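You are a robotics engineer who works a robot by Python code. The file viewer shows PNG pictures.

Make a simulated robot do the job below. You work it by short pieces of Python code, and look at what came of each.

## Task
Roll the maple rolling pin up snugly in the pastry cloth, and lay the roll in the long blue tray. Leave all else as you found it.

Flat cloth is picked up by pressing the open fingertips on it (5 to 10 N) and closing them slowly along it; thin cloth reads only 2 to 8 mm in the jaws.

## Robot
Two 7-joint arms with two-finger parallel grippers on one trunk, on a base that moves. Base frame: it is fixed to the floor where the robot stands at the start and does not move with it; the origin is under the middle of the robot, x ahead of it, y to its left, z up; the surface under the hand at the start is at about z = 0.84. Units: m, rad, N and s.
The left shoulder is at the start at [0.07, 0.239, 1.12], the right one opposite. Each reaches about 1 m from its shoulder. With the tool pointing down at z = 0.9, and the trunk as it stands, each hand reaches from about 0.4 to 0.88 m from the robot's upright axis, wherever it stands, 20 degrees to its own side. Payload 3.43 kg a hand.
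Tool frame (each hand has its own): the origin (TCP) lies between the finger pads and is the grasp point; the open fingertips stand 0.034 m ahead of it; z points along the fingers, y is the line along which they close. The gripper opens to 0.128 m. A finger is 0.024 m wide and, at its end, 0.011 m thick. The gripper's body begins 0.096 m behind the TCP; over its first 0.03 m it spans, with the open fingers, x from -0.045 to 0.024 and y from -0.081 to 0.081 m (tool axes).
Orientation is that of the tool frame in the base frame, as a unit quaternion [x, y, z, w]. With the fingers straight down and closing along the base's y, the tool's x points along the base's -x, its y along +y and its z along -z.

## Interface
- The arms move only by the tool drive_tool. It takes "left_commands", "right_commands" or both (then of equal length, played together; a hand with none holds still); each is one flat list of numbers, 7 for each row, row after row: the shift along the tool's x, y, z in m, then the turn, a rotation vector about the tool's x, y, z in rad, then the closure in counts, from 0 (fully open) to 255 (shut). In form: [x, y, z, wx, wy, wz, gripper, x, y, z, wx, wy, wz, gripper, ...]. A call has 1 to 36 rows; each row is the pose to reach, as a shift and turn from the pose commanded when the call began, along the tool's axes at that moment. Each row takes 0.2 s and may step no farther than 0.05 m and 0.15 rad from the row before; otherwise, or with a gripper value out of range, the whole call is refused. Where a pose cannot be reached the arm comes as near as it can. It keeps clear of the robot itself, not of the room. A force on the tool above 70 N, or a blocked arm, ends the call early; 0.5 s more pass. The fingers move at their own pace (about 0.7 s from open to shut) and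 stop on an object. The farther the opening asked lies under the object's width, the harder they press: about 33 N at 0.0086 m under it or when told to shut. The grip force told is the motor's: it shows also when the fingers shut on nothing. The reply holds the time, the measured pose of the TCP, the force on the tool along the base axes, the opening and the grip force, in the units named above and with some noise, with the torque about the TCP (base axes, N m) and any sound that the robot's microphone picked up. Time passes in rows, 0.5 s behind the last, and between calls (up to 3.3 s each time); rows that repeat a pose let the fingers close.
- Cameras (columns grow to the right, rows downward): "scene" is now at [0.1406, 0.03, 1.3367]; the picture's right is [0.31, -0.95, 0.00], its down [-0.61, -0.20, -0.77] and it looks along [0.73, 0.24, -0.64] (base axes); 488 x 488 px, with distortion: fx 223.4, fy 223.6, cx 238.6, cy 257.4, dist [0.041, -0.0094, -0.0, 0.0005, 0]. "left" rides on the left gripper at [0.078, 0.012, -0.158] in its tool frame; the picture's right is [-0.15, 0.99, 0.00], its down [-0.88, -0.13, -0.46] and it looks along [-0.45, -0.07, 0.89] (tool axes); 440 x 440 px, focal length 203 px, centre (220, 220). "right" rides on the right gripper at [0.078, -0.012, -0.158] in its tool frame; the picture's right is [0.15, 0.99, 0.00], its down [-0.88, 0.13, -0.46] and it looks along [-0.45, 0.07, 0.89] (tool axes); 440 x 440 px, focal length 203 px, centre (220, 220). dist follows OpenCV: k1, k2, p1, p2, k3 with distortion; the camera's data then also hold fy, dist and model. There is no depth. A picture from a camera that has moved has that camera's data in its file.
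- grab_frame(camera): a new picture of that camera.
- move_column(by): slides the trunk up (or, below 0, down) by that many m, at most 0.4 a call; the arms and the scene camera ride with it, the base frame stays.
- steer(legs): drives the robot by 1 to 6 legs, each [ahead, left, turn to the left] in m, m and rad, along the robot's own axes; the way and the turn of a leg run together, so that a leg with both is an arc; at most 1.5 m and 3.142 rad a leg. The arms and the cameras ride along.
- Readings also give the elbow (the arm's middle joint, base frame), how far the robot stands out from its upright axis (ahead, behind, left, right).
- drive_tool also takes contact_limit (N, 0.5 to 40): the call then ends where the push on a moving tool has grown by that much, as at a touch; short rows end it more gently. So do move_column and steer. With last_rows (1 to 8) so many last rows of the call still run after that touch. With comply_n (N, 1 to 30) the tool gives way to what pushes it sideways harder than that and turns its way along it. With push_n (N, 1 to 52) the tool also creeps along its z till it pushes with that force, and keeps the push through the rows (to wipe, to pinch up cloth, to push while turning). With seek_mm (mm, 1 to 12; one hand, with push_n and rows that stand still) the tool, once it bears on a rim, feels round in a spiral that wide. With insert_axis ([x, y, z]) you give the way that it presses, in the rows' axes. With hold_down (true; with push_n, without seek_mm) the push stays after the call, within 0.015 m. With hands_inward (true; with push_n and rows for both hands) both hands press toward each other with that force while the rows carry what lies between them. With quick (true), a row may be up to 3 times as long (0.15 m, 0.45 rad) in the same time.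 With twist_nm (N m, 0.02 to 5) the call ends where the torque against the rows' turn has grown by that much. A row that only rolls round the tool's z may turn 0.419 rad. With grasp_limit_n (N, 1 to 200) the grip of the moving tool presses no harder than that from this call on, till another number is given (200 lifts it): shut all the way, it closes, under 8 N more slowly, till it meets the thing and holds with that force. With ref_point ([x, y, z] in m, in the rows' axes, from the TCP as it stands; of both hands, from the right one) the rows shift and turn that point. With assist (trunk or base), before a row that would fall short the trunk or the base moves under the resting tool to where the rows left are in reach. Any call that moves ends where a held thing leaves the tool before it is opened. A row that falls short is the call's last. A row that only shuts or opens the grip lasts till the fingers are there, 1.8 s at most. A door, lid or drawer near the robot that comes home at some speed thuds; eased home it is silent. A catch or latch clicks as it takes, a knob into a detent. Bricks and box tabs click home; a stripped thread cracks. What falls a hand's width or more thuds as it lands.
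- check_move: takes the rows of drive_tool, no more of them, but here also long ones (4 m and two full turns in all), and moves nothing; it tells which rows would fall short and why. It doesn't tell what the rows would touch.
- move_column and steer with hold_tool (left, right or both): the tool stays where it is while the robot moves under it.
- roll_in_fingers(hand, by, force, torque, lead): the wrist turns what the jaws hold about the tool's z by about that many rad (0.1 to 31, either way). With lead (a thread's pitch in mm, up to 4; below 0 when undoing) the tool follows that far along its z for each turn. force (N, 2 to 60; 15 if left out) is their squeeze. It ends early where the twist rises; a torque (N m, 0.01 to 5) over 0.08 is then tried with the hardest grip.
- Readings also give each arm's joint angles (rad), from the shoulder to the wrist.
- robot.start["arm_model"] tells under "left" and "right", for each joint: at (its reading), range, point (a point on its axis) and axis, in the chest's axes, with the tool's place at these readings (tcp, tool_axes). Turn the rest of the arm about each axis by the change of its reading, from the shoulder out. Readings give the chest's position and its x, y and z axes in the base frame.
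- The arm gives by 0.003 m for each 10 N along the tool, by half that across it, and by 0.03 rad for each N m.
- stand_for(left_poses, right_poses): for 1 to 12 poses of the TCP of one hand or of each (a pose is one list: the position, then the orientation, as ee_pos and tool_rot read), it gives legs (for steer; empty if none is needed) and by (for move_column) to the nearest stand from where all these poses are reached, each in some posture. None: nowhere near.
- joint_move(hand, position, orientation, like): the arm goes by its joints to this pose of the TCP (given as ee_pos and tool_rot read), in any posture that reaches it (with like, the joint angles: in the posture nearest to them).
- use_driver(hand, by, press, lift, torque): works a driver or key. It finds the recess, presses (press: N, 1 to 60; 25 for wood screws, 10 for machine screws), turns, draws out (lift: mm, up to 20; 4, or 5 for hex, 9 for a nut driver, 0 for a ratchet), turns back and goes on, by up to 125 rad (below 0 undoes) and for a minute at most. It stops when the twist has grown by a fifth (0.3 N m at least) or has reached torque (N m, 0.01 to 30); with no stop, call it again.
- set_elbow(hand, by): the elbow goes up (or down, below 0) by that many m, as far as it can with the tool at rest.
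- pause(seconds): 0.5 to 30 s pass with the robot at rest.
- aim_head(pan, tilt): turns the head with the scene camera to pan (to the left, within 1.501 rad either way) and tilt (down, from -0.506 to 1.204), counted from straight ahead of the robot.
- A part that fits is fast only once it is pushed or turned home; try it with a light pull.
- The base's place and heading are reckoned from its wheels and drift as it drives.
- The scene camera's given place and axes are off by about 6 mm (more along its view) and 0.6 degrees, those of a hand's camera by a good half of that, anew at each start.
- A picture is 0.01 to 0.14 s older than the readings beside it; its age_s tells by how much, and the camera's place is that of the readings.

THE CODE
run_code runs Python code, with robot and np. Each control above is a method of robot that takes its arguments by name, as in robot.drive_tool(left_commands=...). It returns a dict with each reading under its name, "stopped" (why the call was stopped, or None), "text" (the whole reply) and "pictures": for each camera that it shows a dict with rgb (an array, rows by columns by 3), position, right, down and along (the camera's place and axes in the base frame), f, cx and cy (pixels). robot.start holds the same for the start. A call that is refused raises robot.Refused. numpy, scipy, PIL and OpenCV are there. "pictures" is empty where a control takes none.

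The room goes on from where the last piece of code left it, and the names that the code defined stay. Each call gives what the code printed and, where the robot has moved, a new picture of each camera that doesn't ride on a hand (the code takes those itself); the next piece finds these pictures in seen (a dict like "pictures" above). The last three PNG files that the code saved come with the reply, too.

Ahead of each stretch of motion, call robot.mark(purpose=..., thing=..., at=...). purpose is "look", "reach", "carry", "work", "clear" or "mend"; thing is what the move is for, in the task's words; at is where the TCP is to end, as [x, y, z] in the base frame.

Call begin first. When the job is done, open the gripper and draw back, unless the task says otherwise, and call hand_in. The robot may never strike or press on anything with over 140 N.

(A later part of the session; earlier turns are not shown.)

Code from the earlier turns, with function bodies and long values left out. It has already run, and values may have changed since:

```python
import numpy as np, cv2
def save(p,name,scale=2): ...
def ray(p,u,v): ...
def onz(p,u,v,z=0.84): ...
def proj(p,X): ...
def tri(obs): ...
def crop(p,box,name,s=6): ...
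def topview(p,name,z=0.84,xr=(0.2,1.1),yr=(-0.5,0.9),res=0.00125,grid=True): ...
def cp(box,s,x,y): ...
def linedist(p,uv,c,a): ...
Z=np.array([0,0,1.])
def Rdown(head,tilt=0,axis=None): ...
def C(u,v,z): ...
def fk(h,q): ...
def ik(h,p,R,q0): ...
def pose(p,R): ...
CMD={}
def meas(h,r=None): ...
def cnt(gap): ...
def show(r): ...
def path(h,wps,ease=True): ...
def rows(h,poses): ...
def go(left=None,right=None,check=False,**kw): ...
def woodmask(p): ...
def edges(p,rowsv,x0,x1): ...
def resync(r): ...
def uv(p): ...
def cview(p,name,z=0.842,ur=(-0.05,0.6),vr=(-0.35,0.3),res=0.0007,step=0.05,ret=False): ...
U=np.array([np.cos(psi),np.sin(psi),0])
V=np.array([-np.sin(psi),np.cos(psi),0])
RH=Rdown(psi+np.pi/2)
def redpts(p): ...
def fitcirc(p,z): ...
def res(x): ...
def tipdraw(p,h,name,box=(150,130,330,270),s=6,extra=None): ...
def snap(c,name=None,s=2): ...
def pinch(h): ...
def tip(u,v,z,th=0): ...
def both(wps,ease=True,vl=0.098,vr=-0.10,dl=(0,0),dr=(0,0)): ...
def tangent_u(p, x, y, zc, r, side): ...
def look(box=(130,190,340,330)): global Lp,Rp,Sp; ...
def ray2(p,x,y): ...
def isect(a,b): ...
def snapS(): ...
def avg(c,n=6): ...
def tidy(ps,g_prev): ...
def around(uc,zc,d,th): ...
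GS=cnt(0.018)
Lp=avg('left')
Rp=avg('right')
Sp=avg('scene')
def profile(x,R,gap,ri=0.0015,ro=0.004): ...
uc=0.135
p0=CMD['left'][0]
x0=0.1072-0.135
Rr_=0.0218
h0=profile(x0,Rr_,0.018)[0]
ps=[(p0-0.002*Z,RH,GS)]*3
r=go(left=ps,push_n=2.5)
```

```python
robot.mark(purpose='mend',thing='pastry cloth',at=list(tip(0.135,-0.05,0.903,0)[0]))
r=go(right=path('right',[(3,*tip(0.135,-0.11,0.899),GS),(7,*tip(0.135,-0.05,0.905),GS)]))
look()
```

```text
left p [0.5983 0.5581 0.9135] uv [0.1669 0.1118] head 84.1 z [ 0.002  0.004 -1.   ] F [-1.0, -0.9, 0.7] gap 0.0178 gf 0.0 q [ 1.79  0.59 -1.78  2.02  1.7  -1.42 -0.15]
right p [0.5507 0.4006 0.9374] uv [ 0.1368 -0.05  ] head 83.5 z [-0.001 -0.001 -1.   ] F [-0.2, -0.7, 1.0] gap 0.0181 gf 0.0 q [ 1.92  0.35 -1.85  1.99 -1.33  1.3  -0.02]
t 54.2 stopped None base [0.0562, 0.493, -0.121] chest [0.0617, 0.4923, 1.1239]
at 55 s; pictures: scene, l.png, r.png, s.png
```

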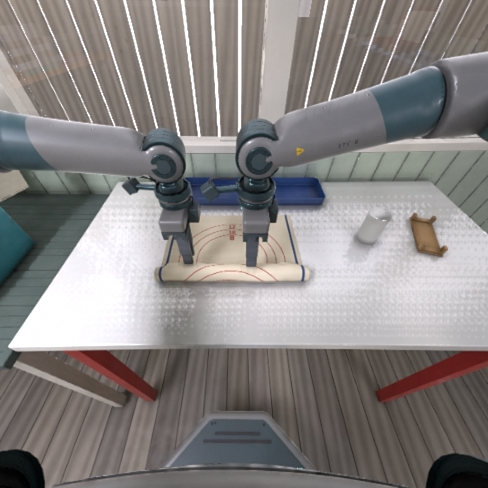

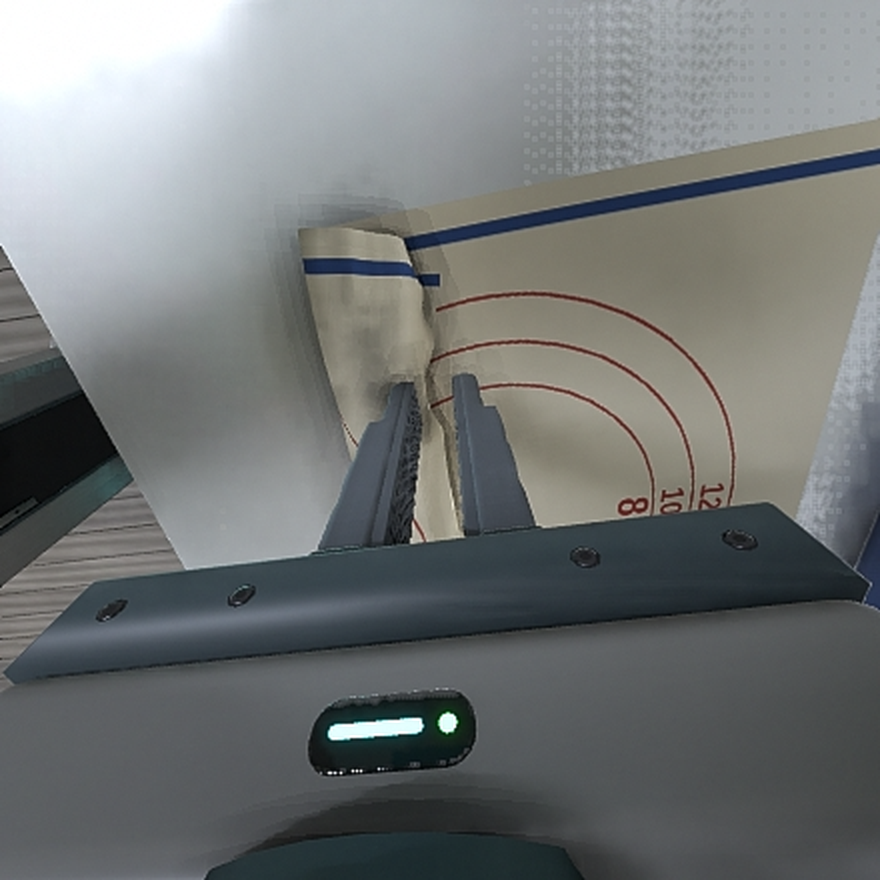

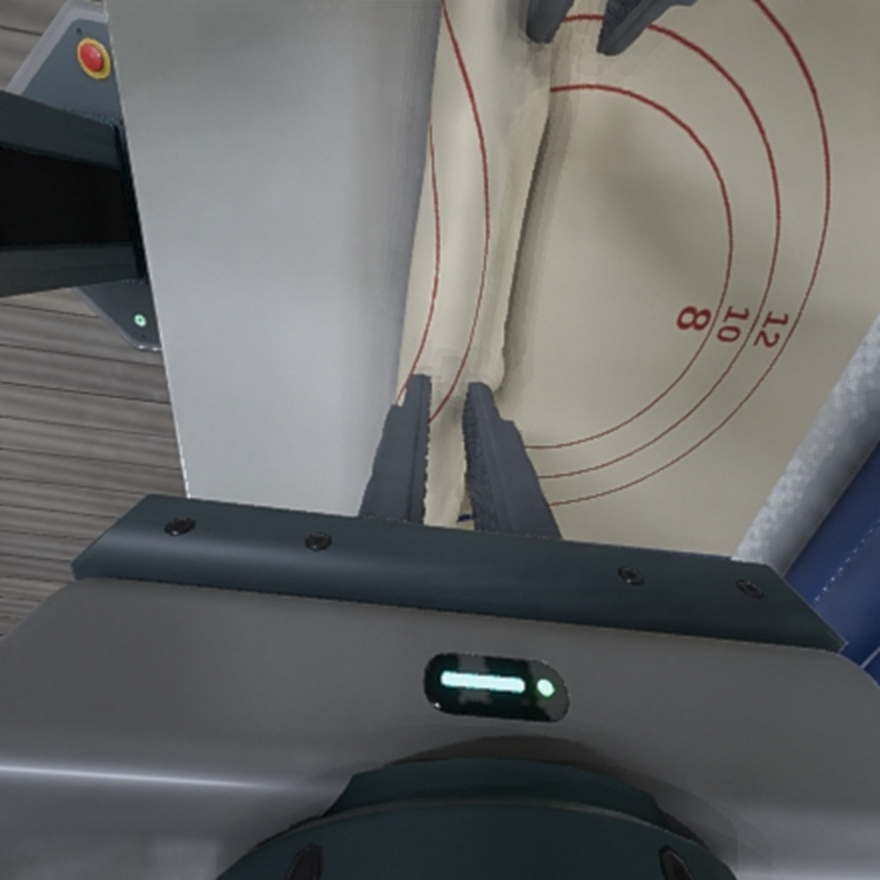

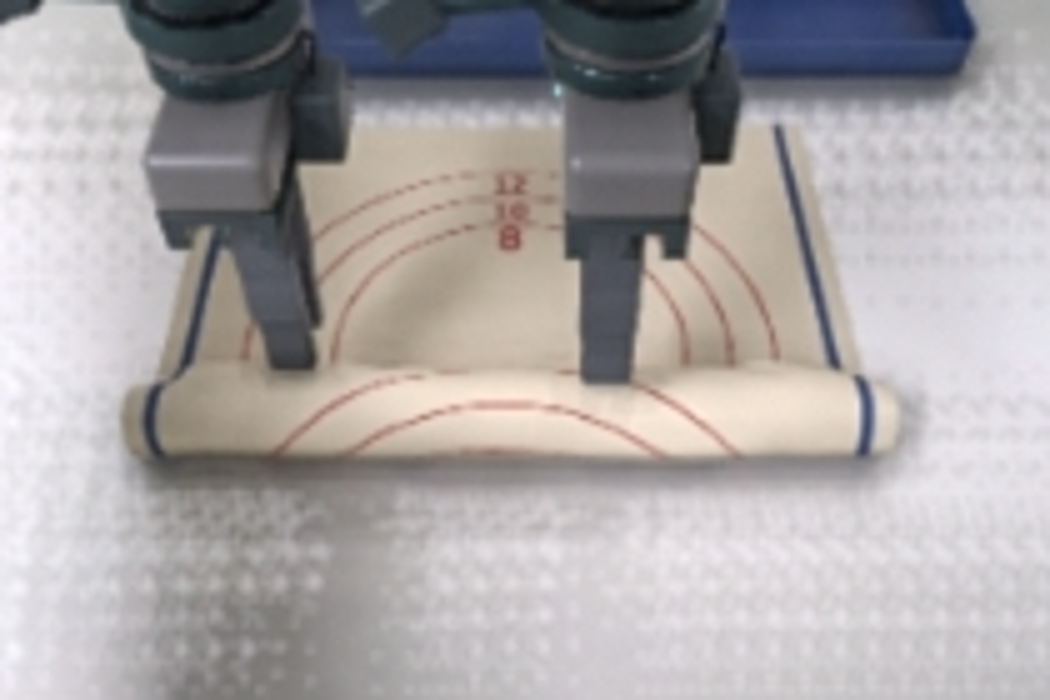

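```python
Lp=avg('left'); Rp=avg('right'); Sp=avg('scene')
crop(Lp,(140,100,250,275),'a.png',6); crop(Rp,(185,0,305,215),'b.png',5)
print('back R',[(tangent_u(Rp,x/2-.5,y/2-.5,0.8617,0.0216,-1),uv(onz(Rp,x/2,y/2,0.86))[1]) for x,y in [(436,20),(420,200),(400,380)]])
print('back L',[(tangent_u(Lp,x/2-.5,y/2-.5,0.8617,0.0216,-1),uv(onz(Lp,x/2,y/2,0.86))[1]) for x,y in [(299,235),(312,320),(345,430)]])
for z in (0.842,0.855): print('front R',[uv(onz(Rp,x/2,y/2,z))[:2] for x,y in [(550,100),(535,170),(515,270),(504,370)]])
for pp,(x,y) in ((Rp,(488,230)),): print('red pt',isect(ray2(Rp,488/2,230/2),ray2(Sp,*cp((130,190),5,490,371))), isect(ray2(Rp,440/2,250/2),ray2(Sp,*cp((130,190),5,505,405))))
```

```text
back R [(np.float64(0.1311), np.float64(0.1071)), (np.float64(0.1319), np.float64(0.0398)), (np.float64(0.1308), np.float64(-0.0564))]
back L [(np.float64(0.1362), np.float64(0.1952)), (np.float64(0.1315), np.float64(0.1568)), (np.float64(0.133), np.float64(0.0936))]
front R [array([0.1681, 0.0923]), array([0.1678, 0.0629]), array([0.1683, 0.0136]), array([ 0.1745, -0.0464])]
front R [array([0.1659, 0.0891]), array([0.1657, 0.0612]), array([0.1661, 0.0144]), array([ 0.172 , -0.0425])]
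red pt [0.1459 0.8734] [0.1239 0.8726]
at 55 s; pictures: a.png, b.png
```

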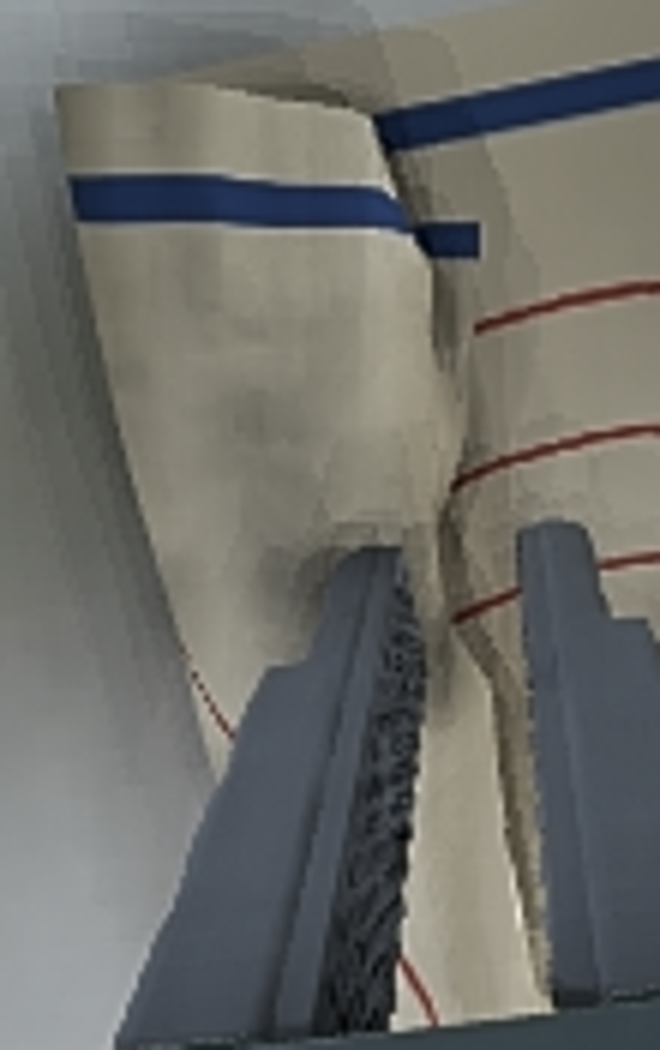

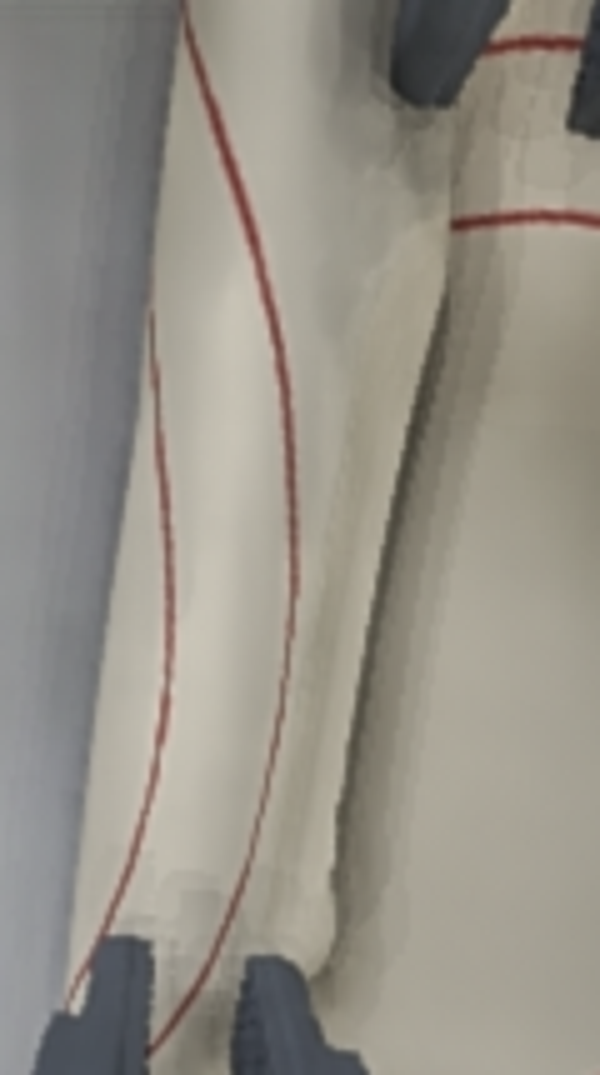

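```python
uc=0.1345; vr=-0.048; zc=0.862; d=0.0065
seq=[(uc,0.893,0,.018),(uc,0.886,0,.018),(uc,0.882,0,.027),(uc,0.878,0,.034),(uc,0.874,0,.041),(uc,0.869,0,.0455),(uc,0.861,0,.0455),(uc,0.854,0,.0455),(uc,0.851,0,.0455),(uc,0.854,0,.0395),(uc,zc-d,0,.0395),(uc,zc-d,0,.0395)]
for th in (3,8,15,22,28,31):
    seq.append((*around(uc+0.0215*np.radians(th)+0.002*th/31,zc+0.001*th/31,d,th),th,.0395))
pr=[(*tip(u_-0.001,vr,z_,th),cnt(g_)) for u_,z_,th,g_ in seq]
uc2=uc+0.0215*np.radians(31)+0.002
pl=path('left',[(5,*tip(0.166,0.112,0.880),GS),(8,*tip(0.166,0.115,0.899),GS),(14,*tip(uc2-0.027,0.12,0.901),GS),(18,*tip(uc2-0.027,0.12,0.888),GS)])
robot.mark(purpose='work',thing='maple rolling pin and pastry cloth',at=list(pr[-1][0]))
go(left=pl,right=pr,check=True)
r=go(left=pl,right=pr)
look()
```

```text
every row is in reach
left p [0.5539 0.5715 0.9224] uv [0.1213 0.1203] head 83.7 z [ 0.     0.006 -1.   ] F [-0.2, -0.4, 0.6] gap 0.0178 gf 0.0 q [ 1.83  0.63 -1.78  2.17  1.71 -1.41 -0.06]
right p [0.5771 0.3991 0.8864] uv [ 0.1632 -0.0485] head 83.5 z [-0.512  0.059 -0.857] F [-0.4, 0.5, 1.4] gap 0.0423 gf 13.0 q [ 1.68  0.27 -1.83  1.48 -0.95  1.58 -0.45]
t 58.7 stopped None base [0.0562, 0.493, -0.121] chest [0.0617, 0.4924, 1.1235]
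at 59 s; pictures: scene, l.png, r.png, s.png
```

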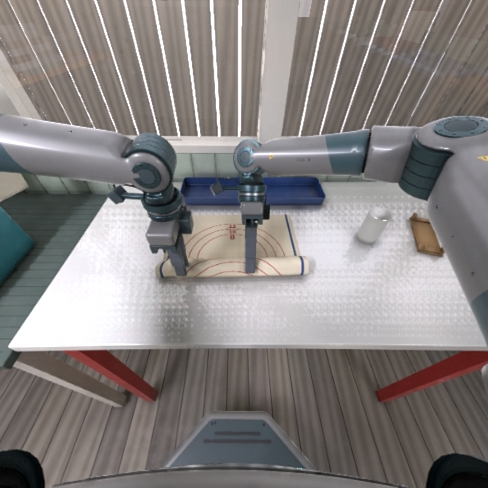

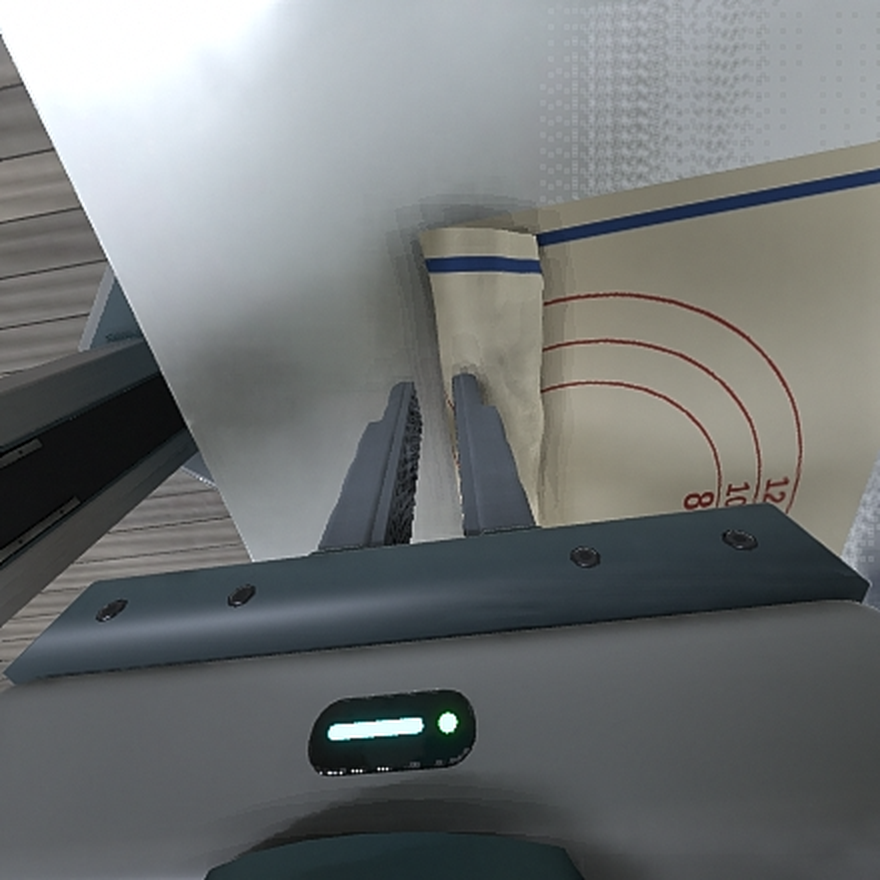

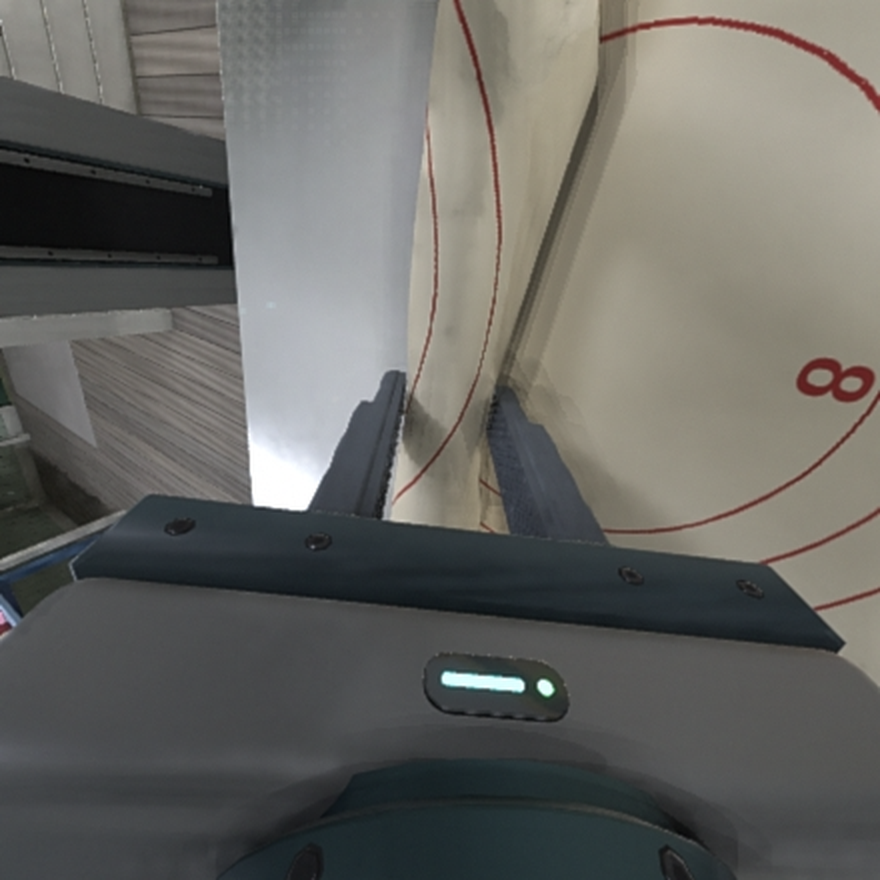

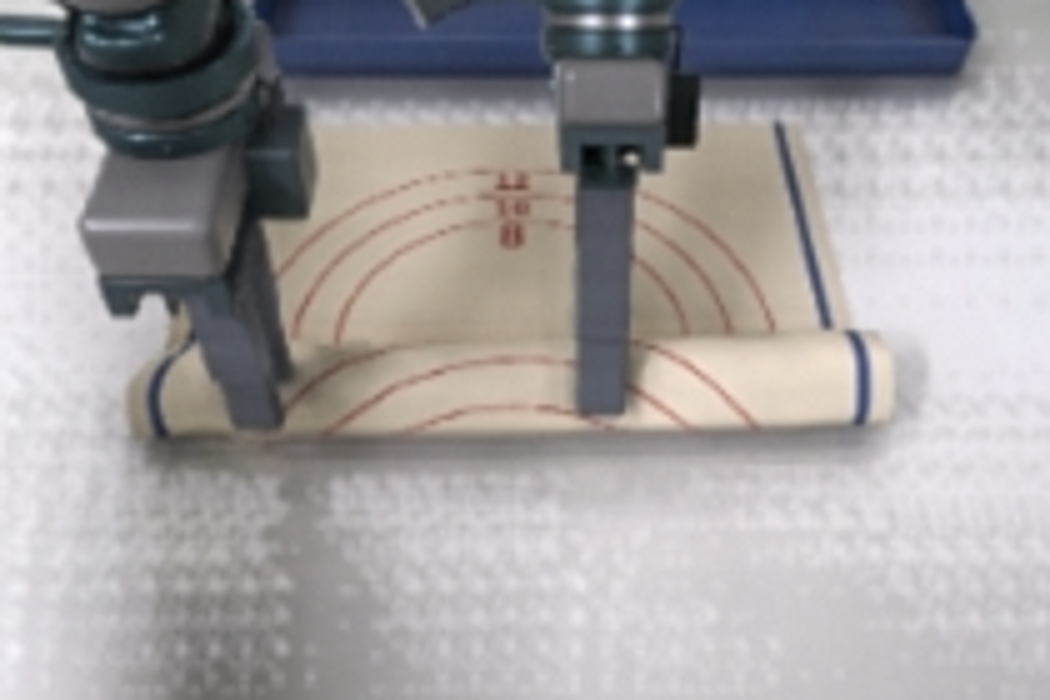

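```python
uc=0.1475
seq=[(*around(uc,0.863,d,31),31,.0395,-0.048),(*around(uc,0.863,d,31),31,.0395,-0.048),
     (*around(uc,0.8635,d,31),31,.051,-0.048),(*around(uc+0.001,0.8635,d,31),31,.051,-0.048),
     (*around(uc+0.002,0.8635,d,26),26,.059,-0.048),(*around(uc+0.003,0.866,d,19),19,.068,-0.048),(uc+0.002,0.867,12,.075,-0.049),(uc+0.001,0.881,6,.075,-0.052),(uc-0.001,0.897,2,.075,-0.06),
     (uc-0.008,0.904,0,.06,-0.075),(uc-0.017,0.905,0,.04,-0.09),(uc-0.024,0.903,0,.018,-0.098),(uc-0.027,0.896,0,.018,-0.10),(uc-0.027,0.888,0,.018,-0.10)]
pr=[(*tip(u_-0.001,v_,z_,th),cnt(g_)) for u_,z_,th,g_,v_ in seq]
pl=path('left',[(3,*tip(uc-0.0265,0.12,0.8805),GS),(14,*tip(uc-0.0265,0.12,0.8805),GS)])
robot.mark(purpose='reach',thing='the roll',at=list(pr[-1][0]))
r=go(left=pl,right=pr)
look()
```

```text
left p [0.5527 0.5716 0.9162] uv [0.12   0.1202] head 83.7 z [ 0.003 -0.    -1.   ] F [0.0, 0.5, 4.7] gap 0.0178 gf 0.1 q [ 1.81  0.63 -1.79  2.17  1.68 -1.4  -0.05]
right p [0.5326 0.3531 0.9193] uv [ 0.124  -0.0992] head 83.7 z [-0.001  0.001 -1.   ] F [0.3, -0.4, -1.3] gap 0.0182 gf 0.1 q [ 1.91  0.47 -1.9   2.1  -1.39  1.28 -0.02]
t 62.0 stopped None base [0.0562, 0.493, -0.121] chest [0.0612, 0.4917, 1.1265]
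at 62 s; pictures: scene, l.png, r.png, s.png
```

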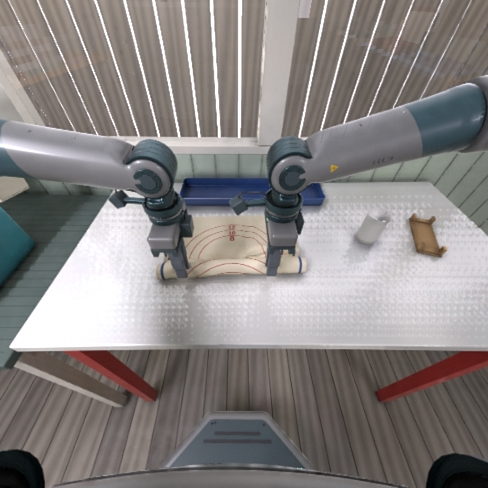

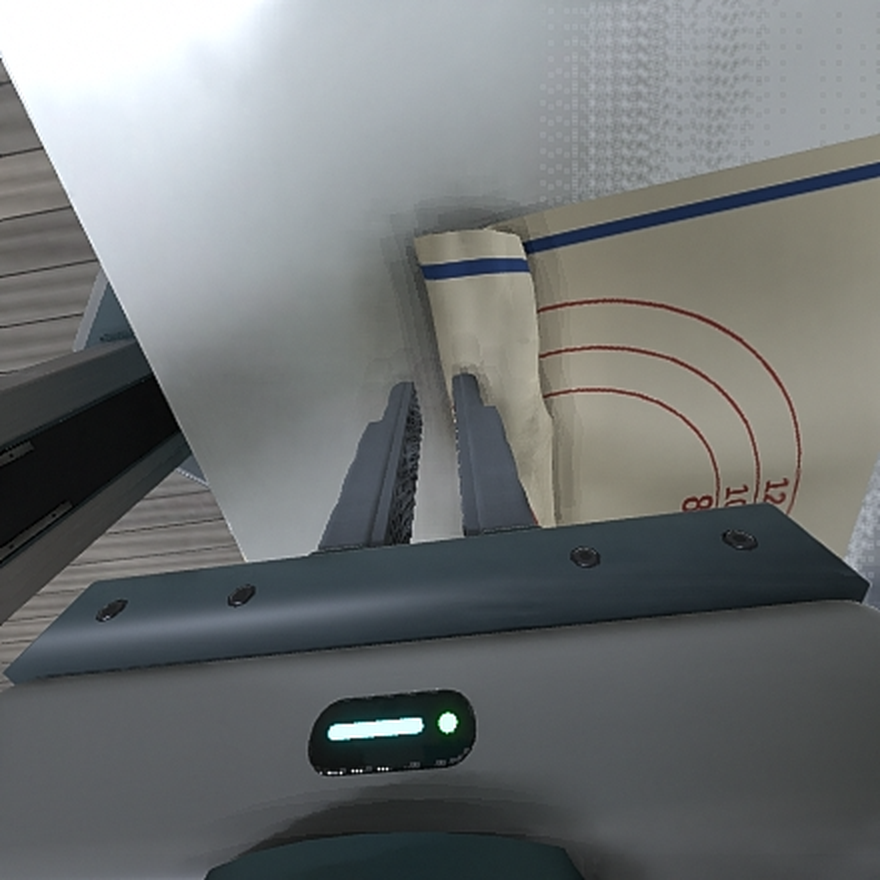

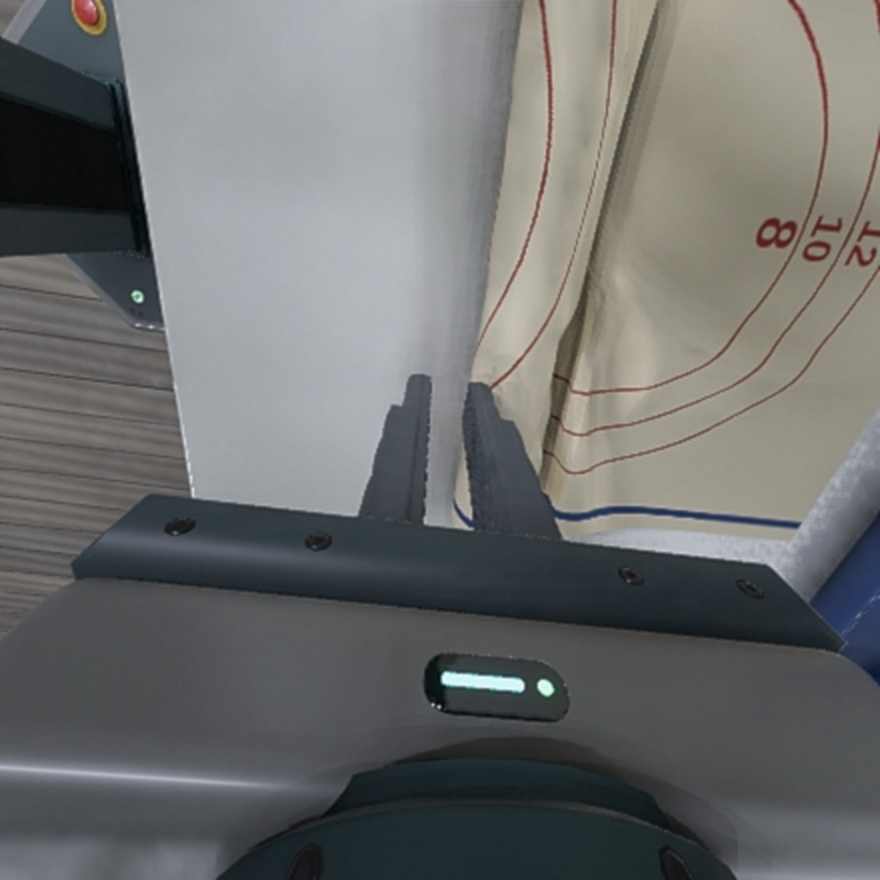

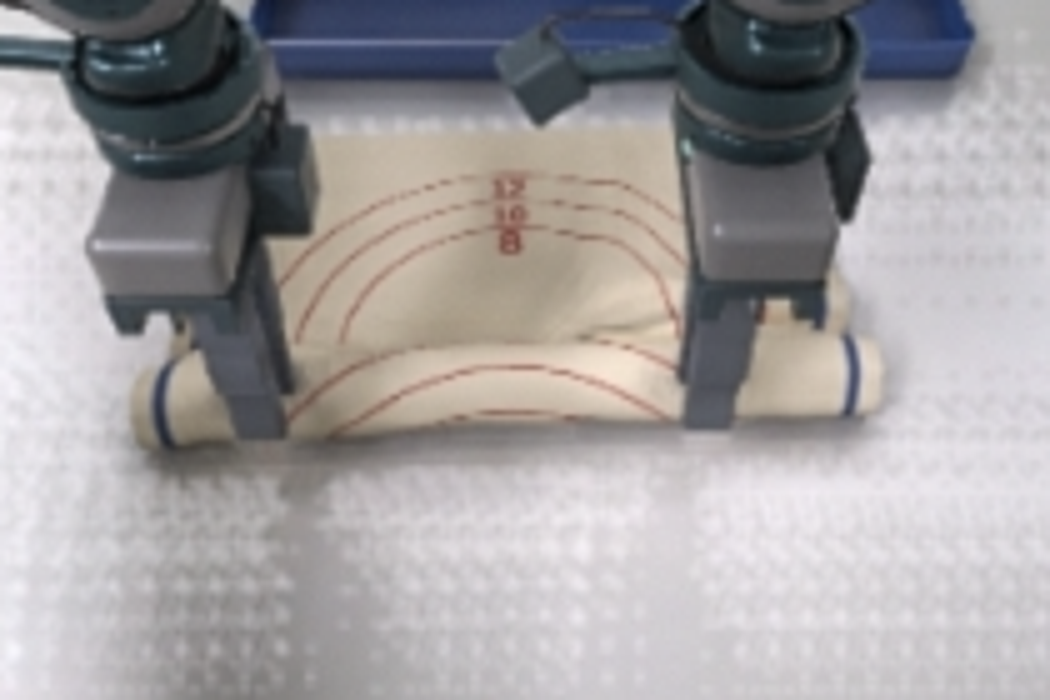

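```python
Lp=avg('left'); Rp=avg('right'); Sp=avg('scene')
crop(Rp,(215,0,440,290),'b.png',4)
print('back R',[(tangent_u(Rp,x/2-.5,y/2-.5,0.8617,0.0216,-1),uv(onz(Rp,x/2,y/2,0.86))[1]) for x,y in [(520,20),(497,200),(475,360),(455,480)]])
print('front R',[(tangent_u(Rp,x/2-.5,y/2-.5,0.8617,0.0216,1),uv(onz(Rp,x/2,y/2,0.86))[1]) for x,y in [(655,20),(600,200),(560,350),(543,460)]])
print('back L',[(tangent_u(Lp,x/2-.5,y/2-.5,0.8617,0.0216,-1),uv(onz(Lp,x/2,y/2,0.86))[1]) for x,y in [(414,240),(432,320),(446,390)]])
print('front L',[(tangent_u(Lp,x/2-.5,y/2-.5,0.8617,0.0216,1),uv(onz(Lp,x/2,y/2,0.86))[1]) for x,y in [(523,240),(538,320),(543,390),(553,480)]])
cview(Rp,'a.png',ur=(0.05,0.45),vr=(-0.25,0.2),res=0.0005); cview(Lp,'c.png',ur=(0.05,0.45),vr=(-0.1,0.3),res=0.0005)
```

```text
back R [(np.float64(0.1509), np.float64(0.0555)), (np.float64(0.1544), np.float64(-0.0067)), (np.float64(0.1579), np.float64(-0.0837)), (np.float64(0.1593), np.float64(-0.1634))]
front R [(np.float64(0.1592), np.float64(0.0633)), (np.float64(0.1573), np.float64(0.0004)), (np.float64(0.1581), np.float64(-0.0713)), (np.float64(0.1662), np.float64(-0.1405))]
back L [(np.float64(0.1428), np.float64(0.195)), (np.float64(0.1456), np.float64(0.157)), (np.float64(0.1475), np.float64(0.1179))]
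front L [(np.float64(0.1501), np.float64(0.1875)), (np.float64(0.1557), np.float64(0.1489)), (np.float64(0.1571), np.float64(0.1099)), (np.float64(0.1614), np.float64(0.0486))]
at 62 s; pictures: b.png, a.png, c.png
```

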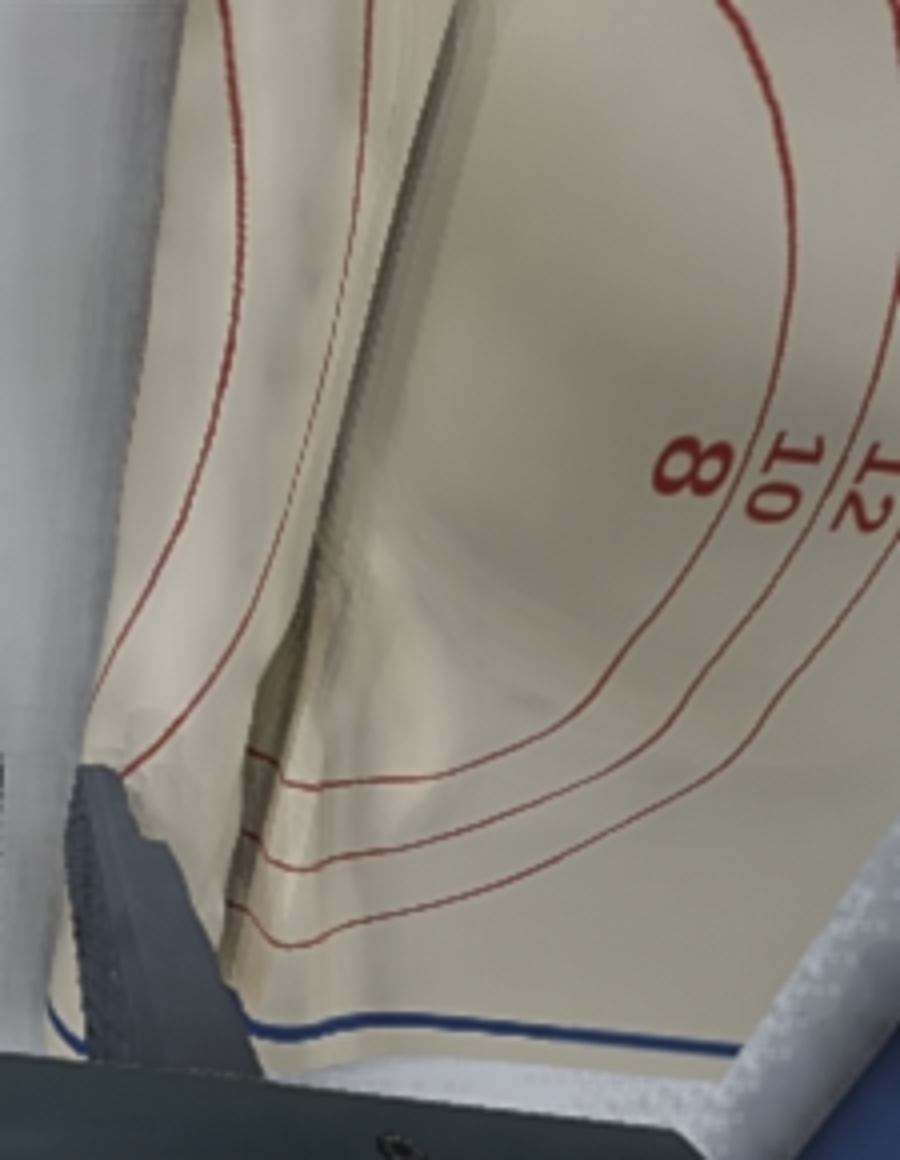

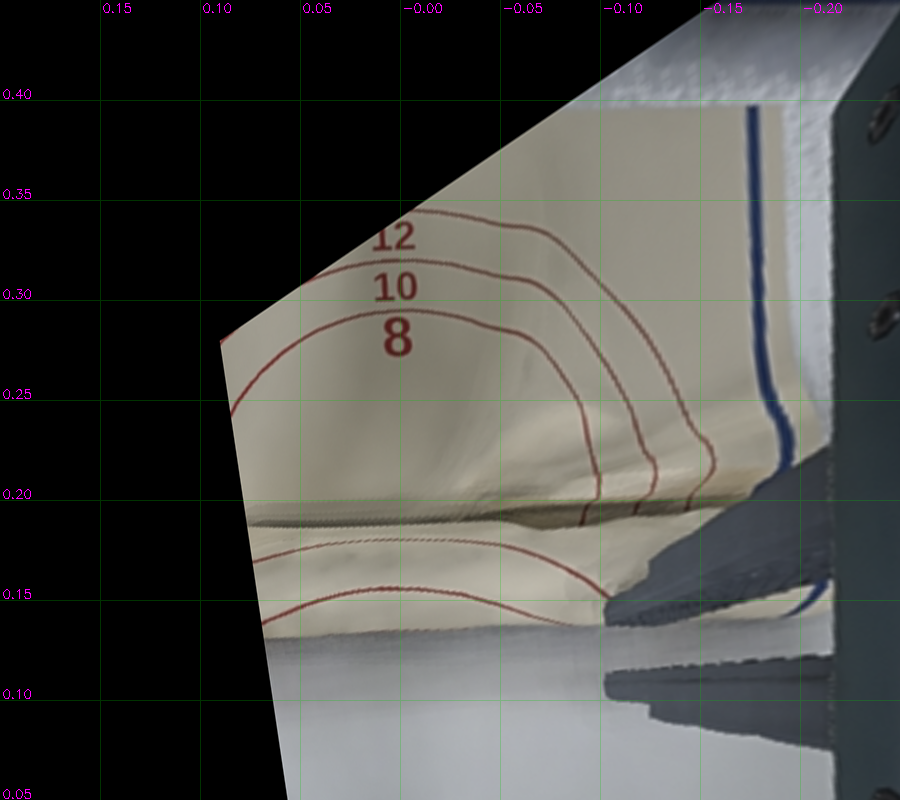

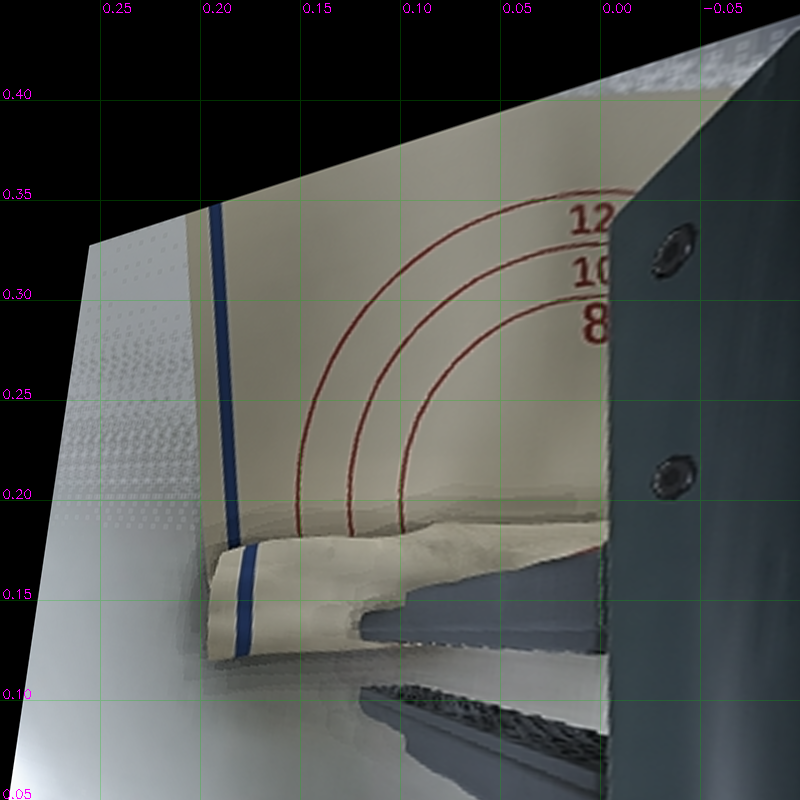

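```python
robot.mark(purpose='mend',thing='the roll',at=list(tip(0.131,-0.10,0.882)[0]))
r=go(right=path('right',[(2,*tip(0.140,-0.10,0.888),GS),(4,*tip(0.1415,-0.10,0.8818),GS),(8,*tip(0.130,-0.10,0.8818),GS)]))
look()
print('back R',[(tangent_u(Rp,x/2-.5,y/2-.5,0.8617,0.0216,-1),uv(onz(Rp,x/2,y/2,0.86))[1]) for x,y in [(500,20)]])
```

```text
left p [0.5526 0.5732 0.9155] uv [0.1198 0.1218] head 83.7 z [ 0.001  0.001 -1.   ] F [-0.4, 0.6, 1.1] gap 0.0177 gf 0.1 q [ 1.81  0.63 -1.79  2.17  1.69 -1.4  -0.05]
right p [0.5405 0.3514 0.9164] uv [ 0.1321 -0.1   ] head 83.7 z [ 0.006 -0.    -1.   ] F [-0.5, -1.6, 6.8] gap 0.0182 gf 0.1 q [ 1.92  0.46 -1.91  2.07 -1.39  1.27 -0.05]
t 63.9 stopped None base [0.0562, 0.493, -0.121] chest [0.0611, 0.4909, 1.1269]
back R [(np.float64(0.1524), np.float64(0.0538))]
at 65 s; pictures: scene, l.png, r.png, s.png
```

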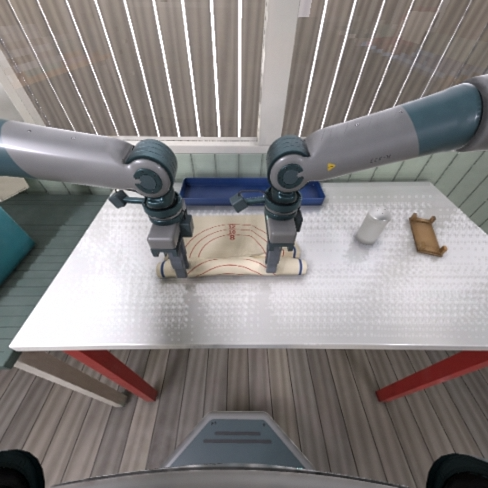

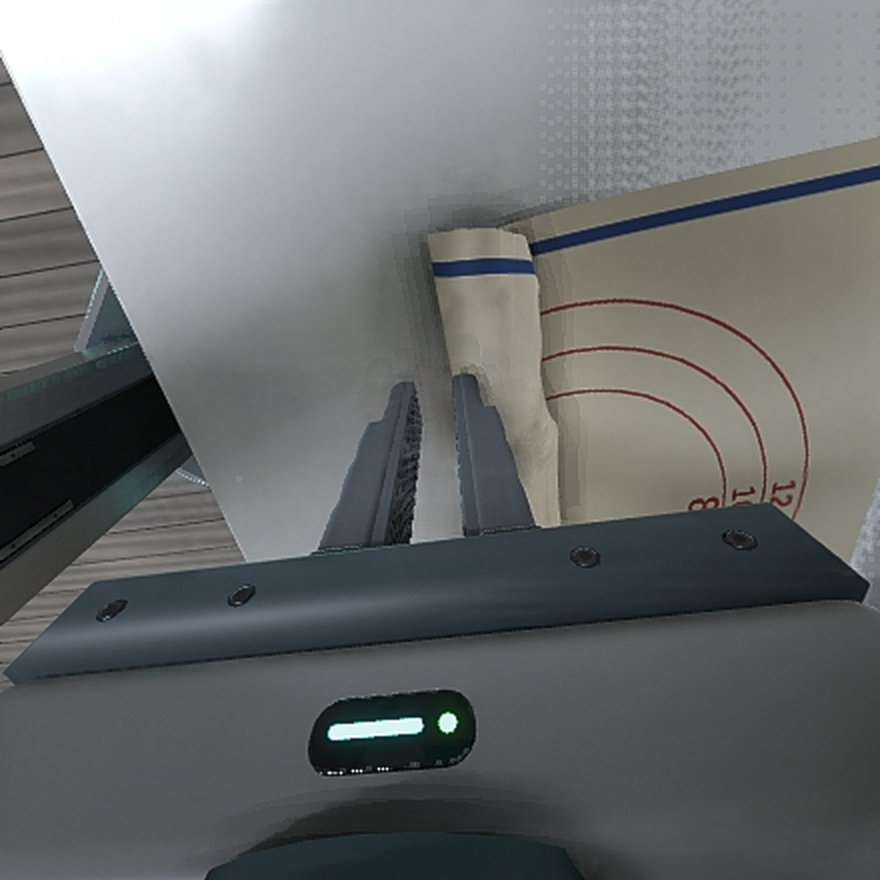

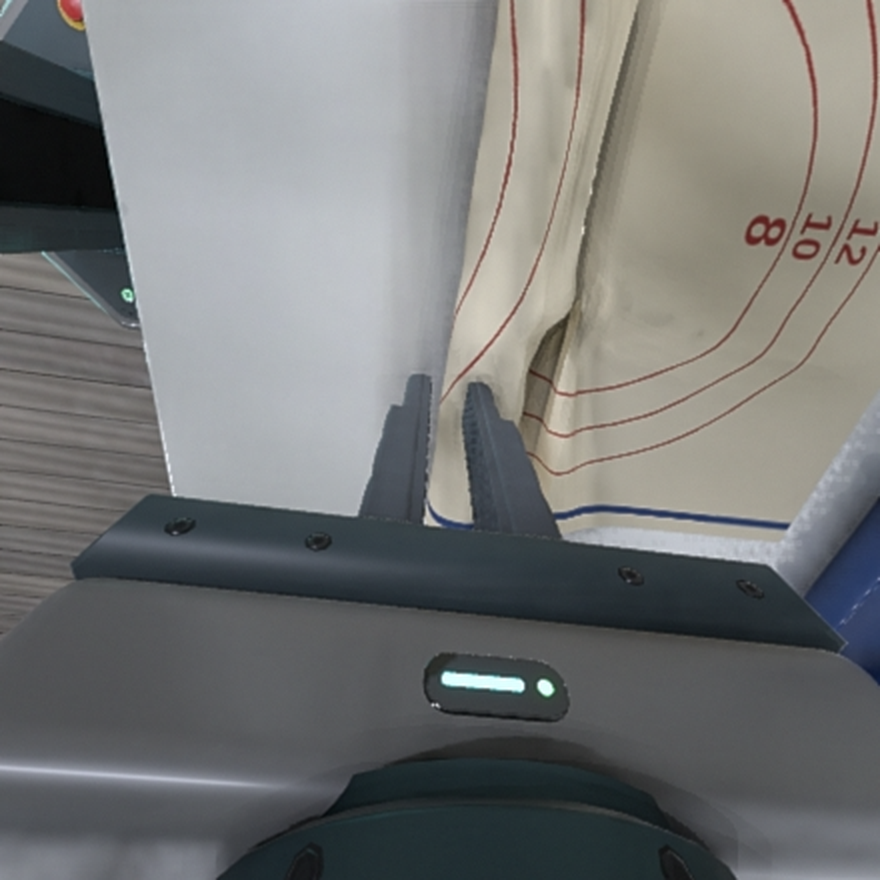

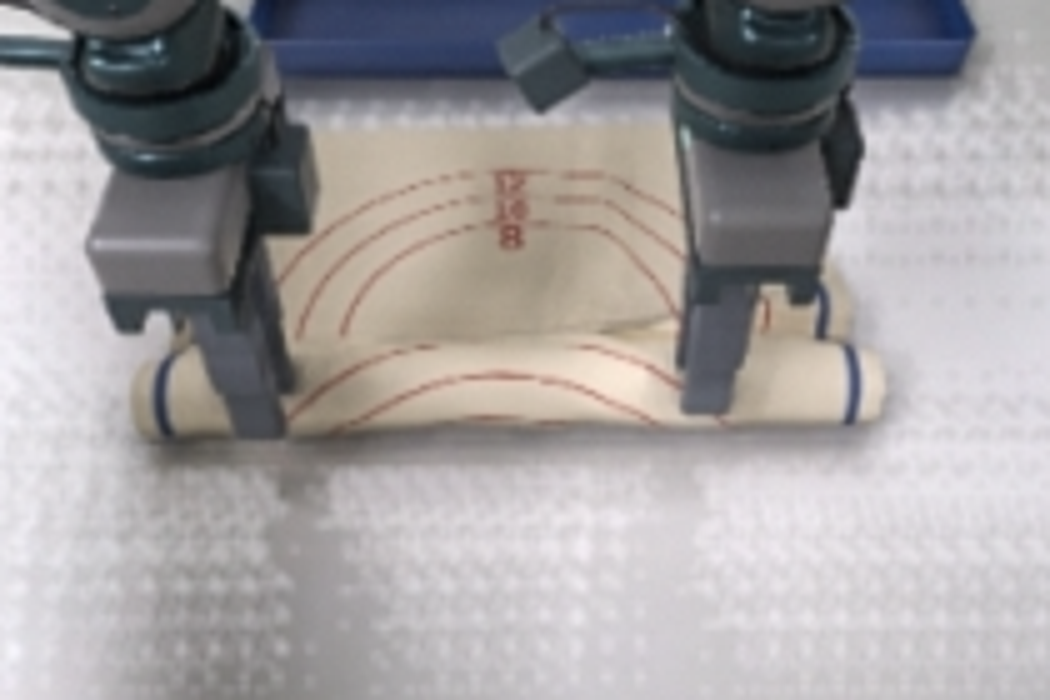

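```python
robot.mark(purpose='mend',thing='pastry cloth',at=list(tip(0.29,-0.125,0.841)[0]))
pr=path('right',[(2,*tip(0.131,-0.10,0.896),GS),(5,*tip(0.19,-0.11,0.903),GS),(8,*tip(0.262,-0.12,0.885),GS),(11,*tip(0.275,-0.122,0.846),GS)])
pl=path('left',[(2,*tip(0.1215,0.12,0.879),GS),(11,*tip(0.1215,0.12,0.879),GS)])
r=go(left=pl,right=pr)
p0=CMD['right'][0]
ps=[(p0-0.002*Z,RH,GS)]*3+[(p0-0.002*Z+(0.015*U-0.003*V)*k/5,RH,GS) for k in range(1,6)]
r=go(right=ps,push_n=4)
look()
```

```text
left p [0.5533 0.5717 0.9114] uv [0.1206 0.1204] head 83.5 z [ 0.001  0.001 -1.   ] F [-1.0, -0.7, 0.1] gap 0.0178 gf 0.1 q [ 1.81  0.63 -1.79  2.17  1.68 -1.4  -0.05]
right p [0.6823 0.3124 0.8788] uv [ 0.2773 -0.1232] head 83.8 z [ 0.  0. -1.] F [0.6, 0.5, -0.3] gap 0.0182 gf 0.1 q [ 1.79  0.41 -1.93  1.59 -1.37  1.3  -0.46]
t 67.8 stopped None base [0.0562, 0.493, -0.121] chest [0.0606, 0.4916, 1.1247]
left p [0.5532 0.5718 0.9114] uv [0.1205 0.1205] head 83.5 z [ 0.001  0.001 -1.   ] F [0.2, 0.2, 0.2] gap 0.0178 gf 0.1 q [ 1.81  0.63 -1.79  2.17  1.68 -1.4  -0.05]
right p [0.6965 0.3085 0.8758] uv [ 0.2918 -0.1255] head 83.8 z [-0.001  0.001 -1.   ] F [-1.1, -0.4, 4.3] gap 0.0178 gf 0.1 q [ 1.78  0.4  -1.93  1.54 -1.37  1.3  -0.51]
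t 69.9 stopped None base [0.0562, 0.493, -0.121] chest [0.0609, 0.4928, 1.1249]
at 70 s; pictures: scene, l.png, r.png, s.png
```

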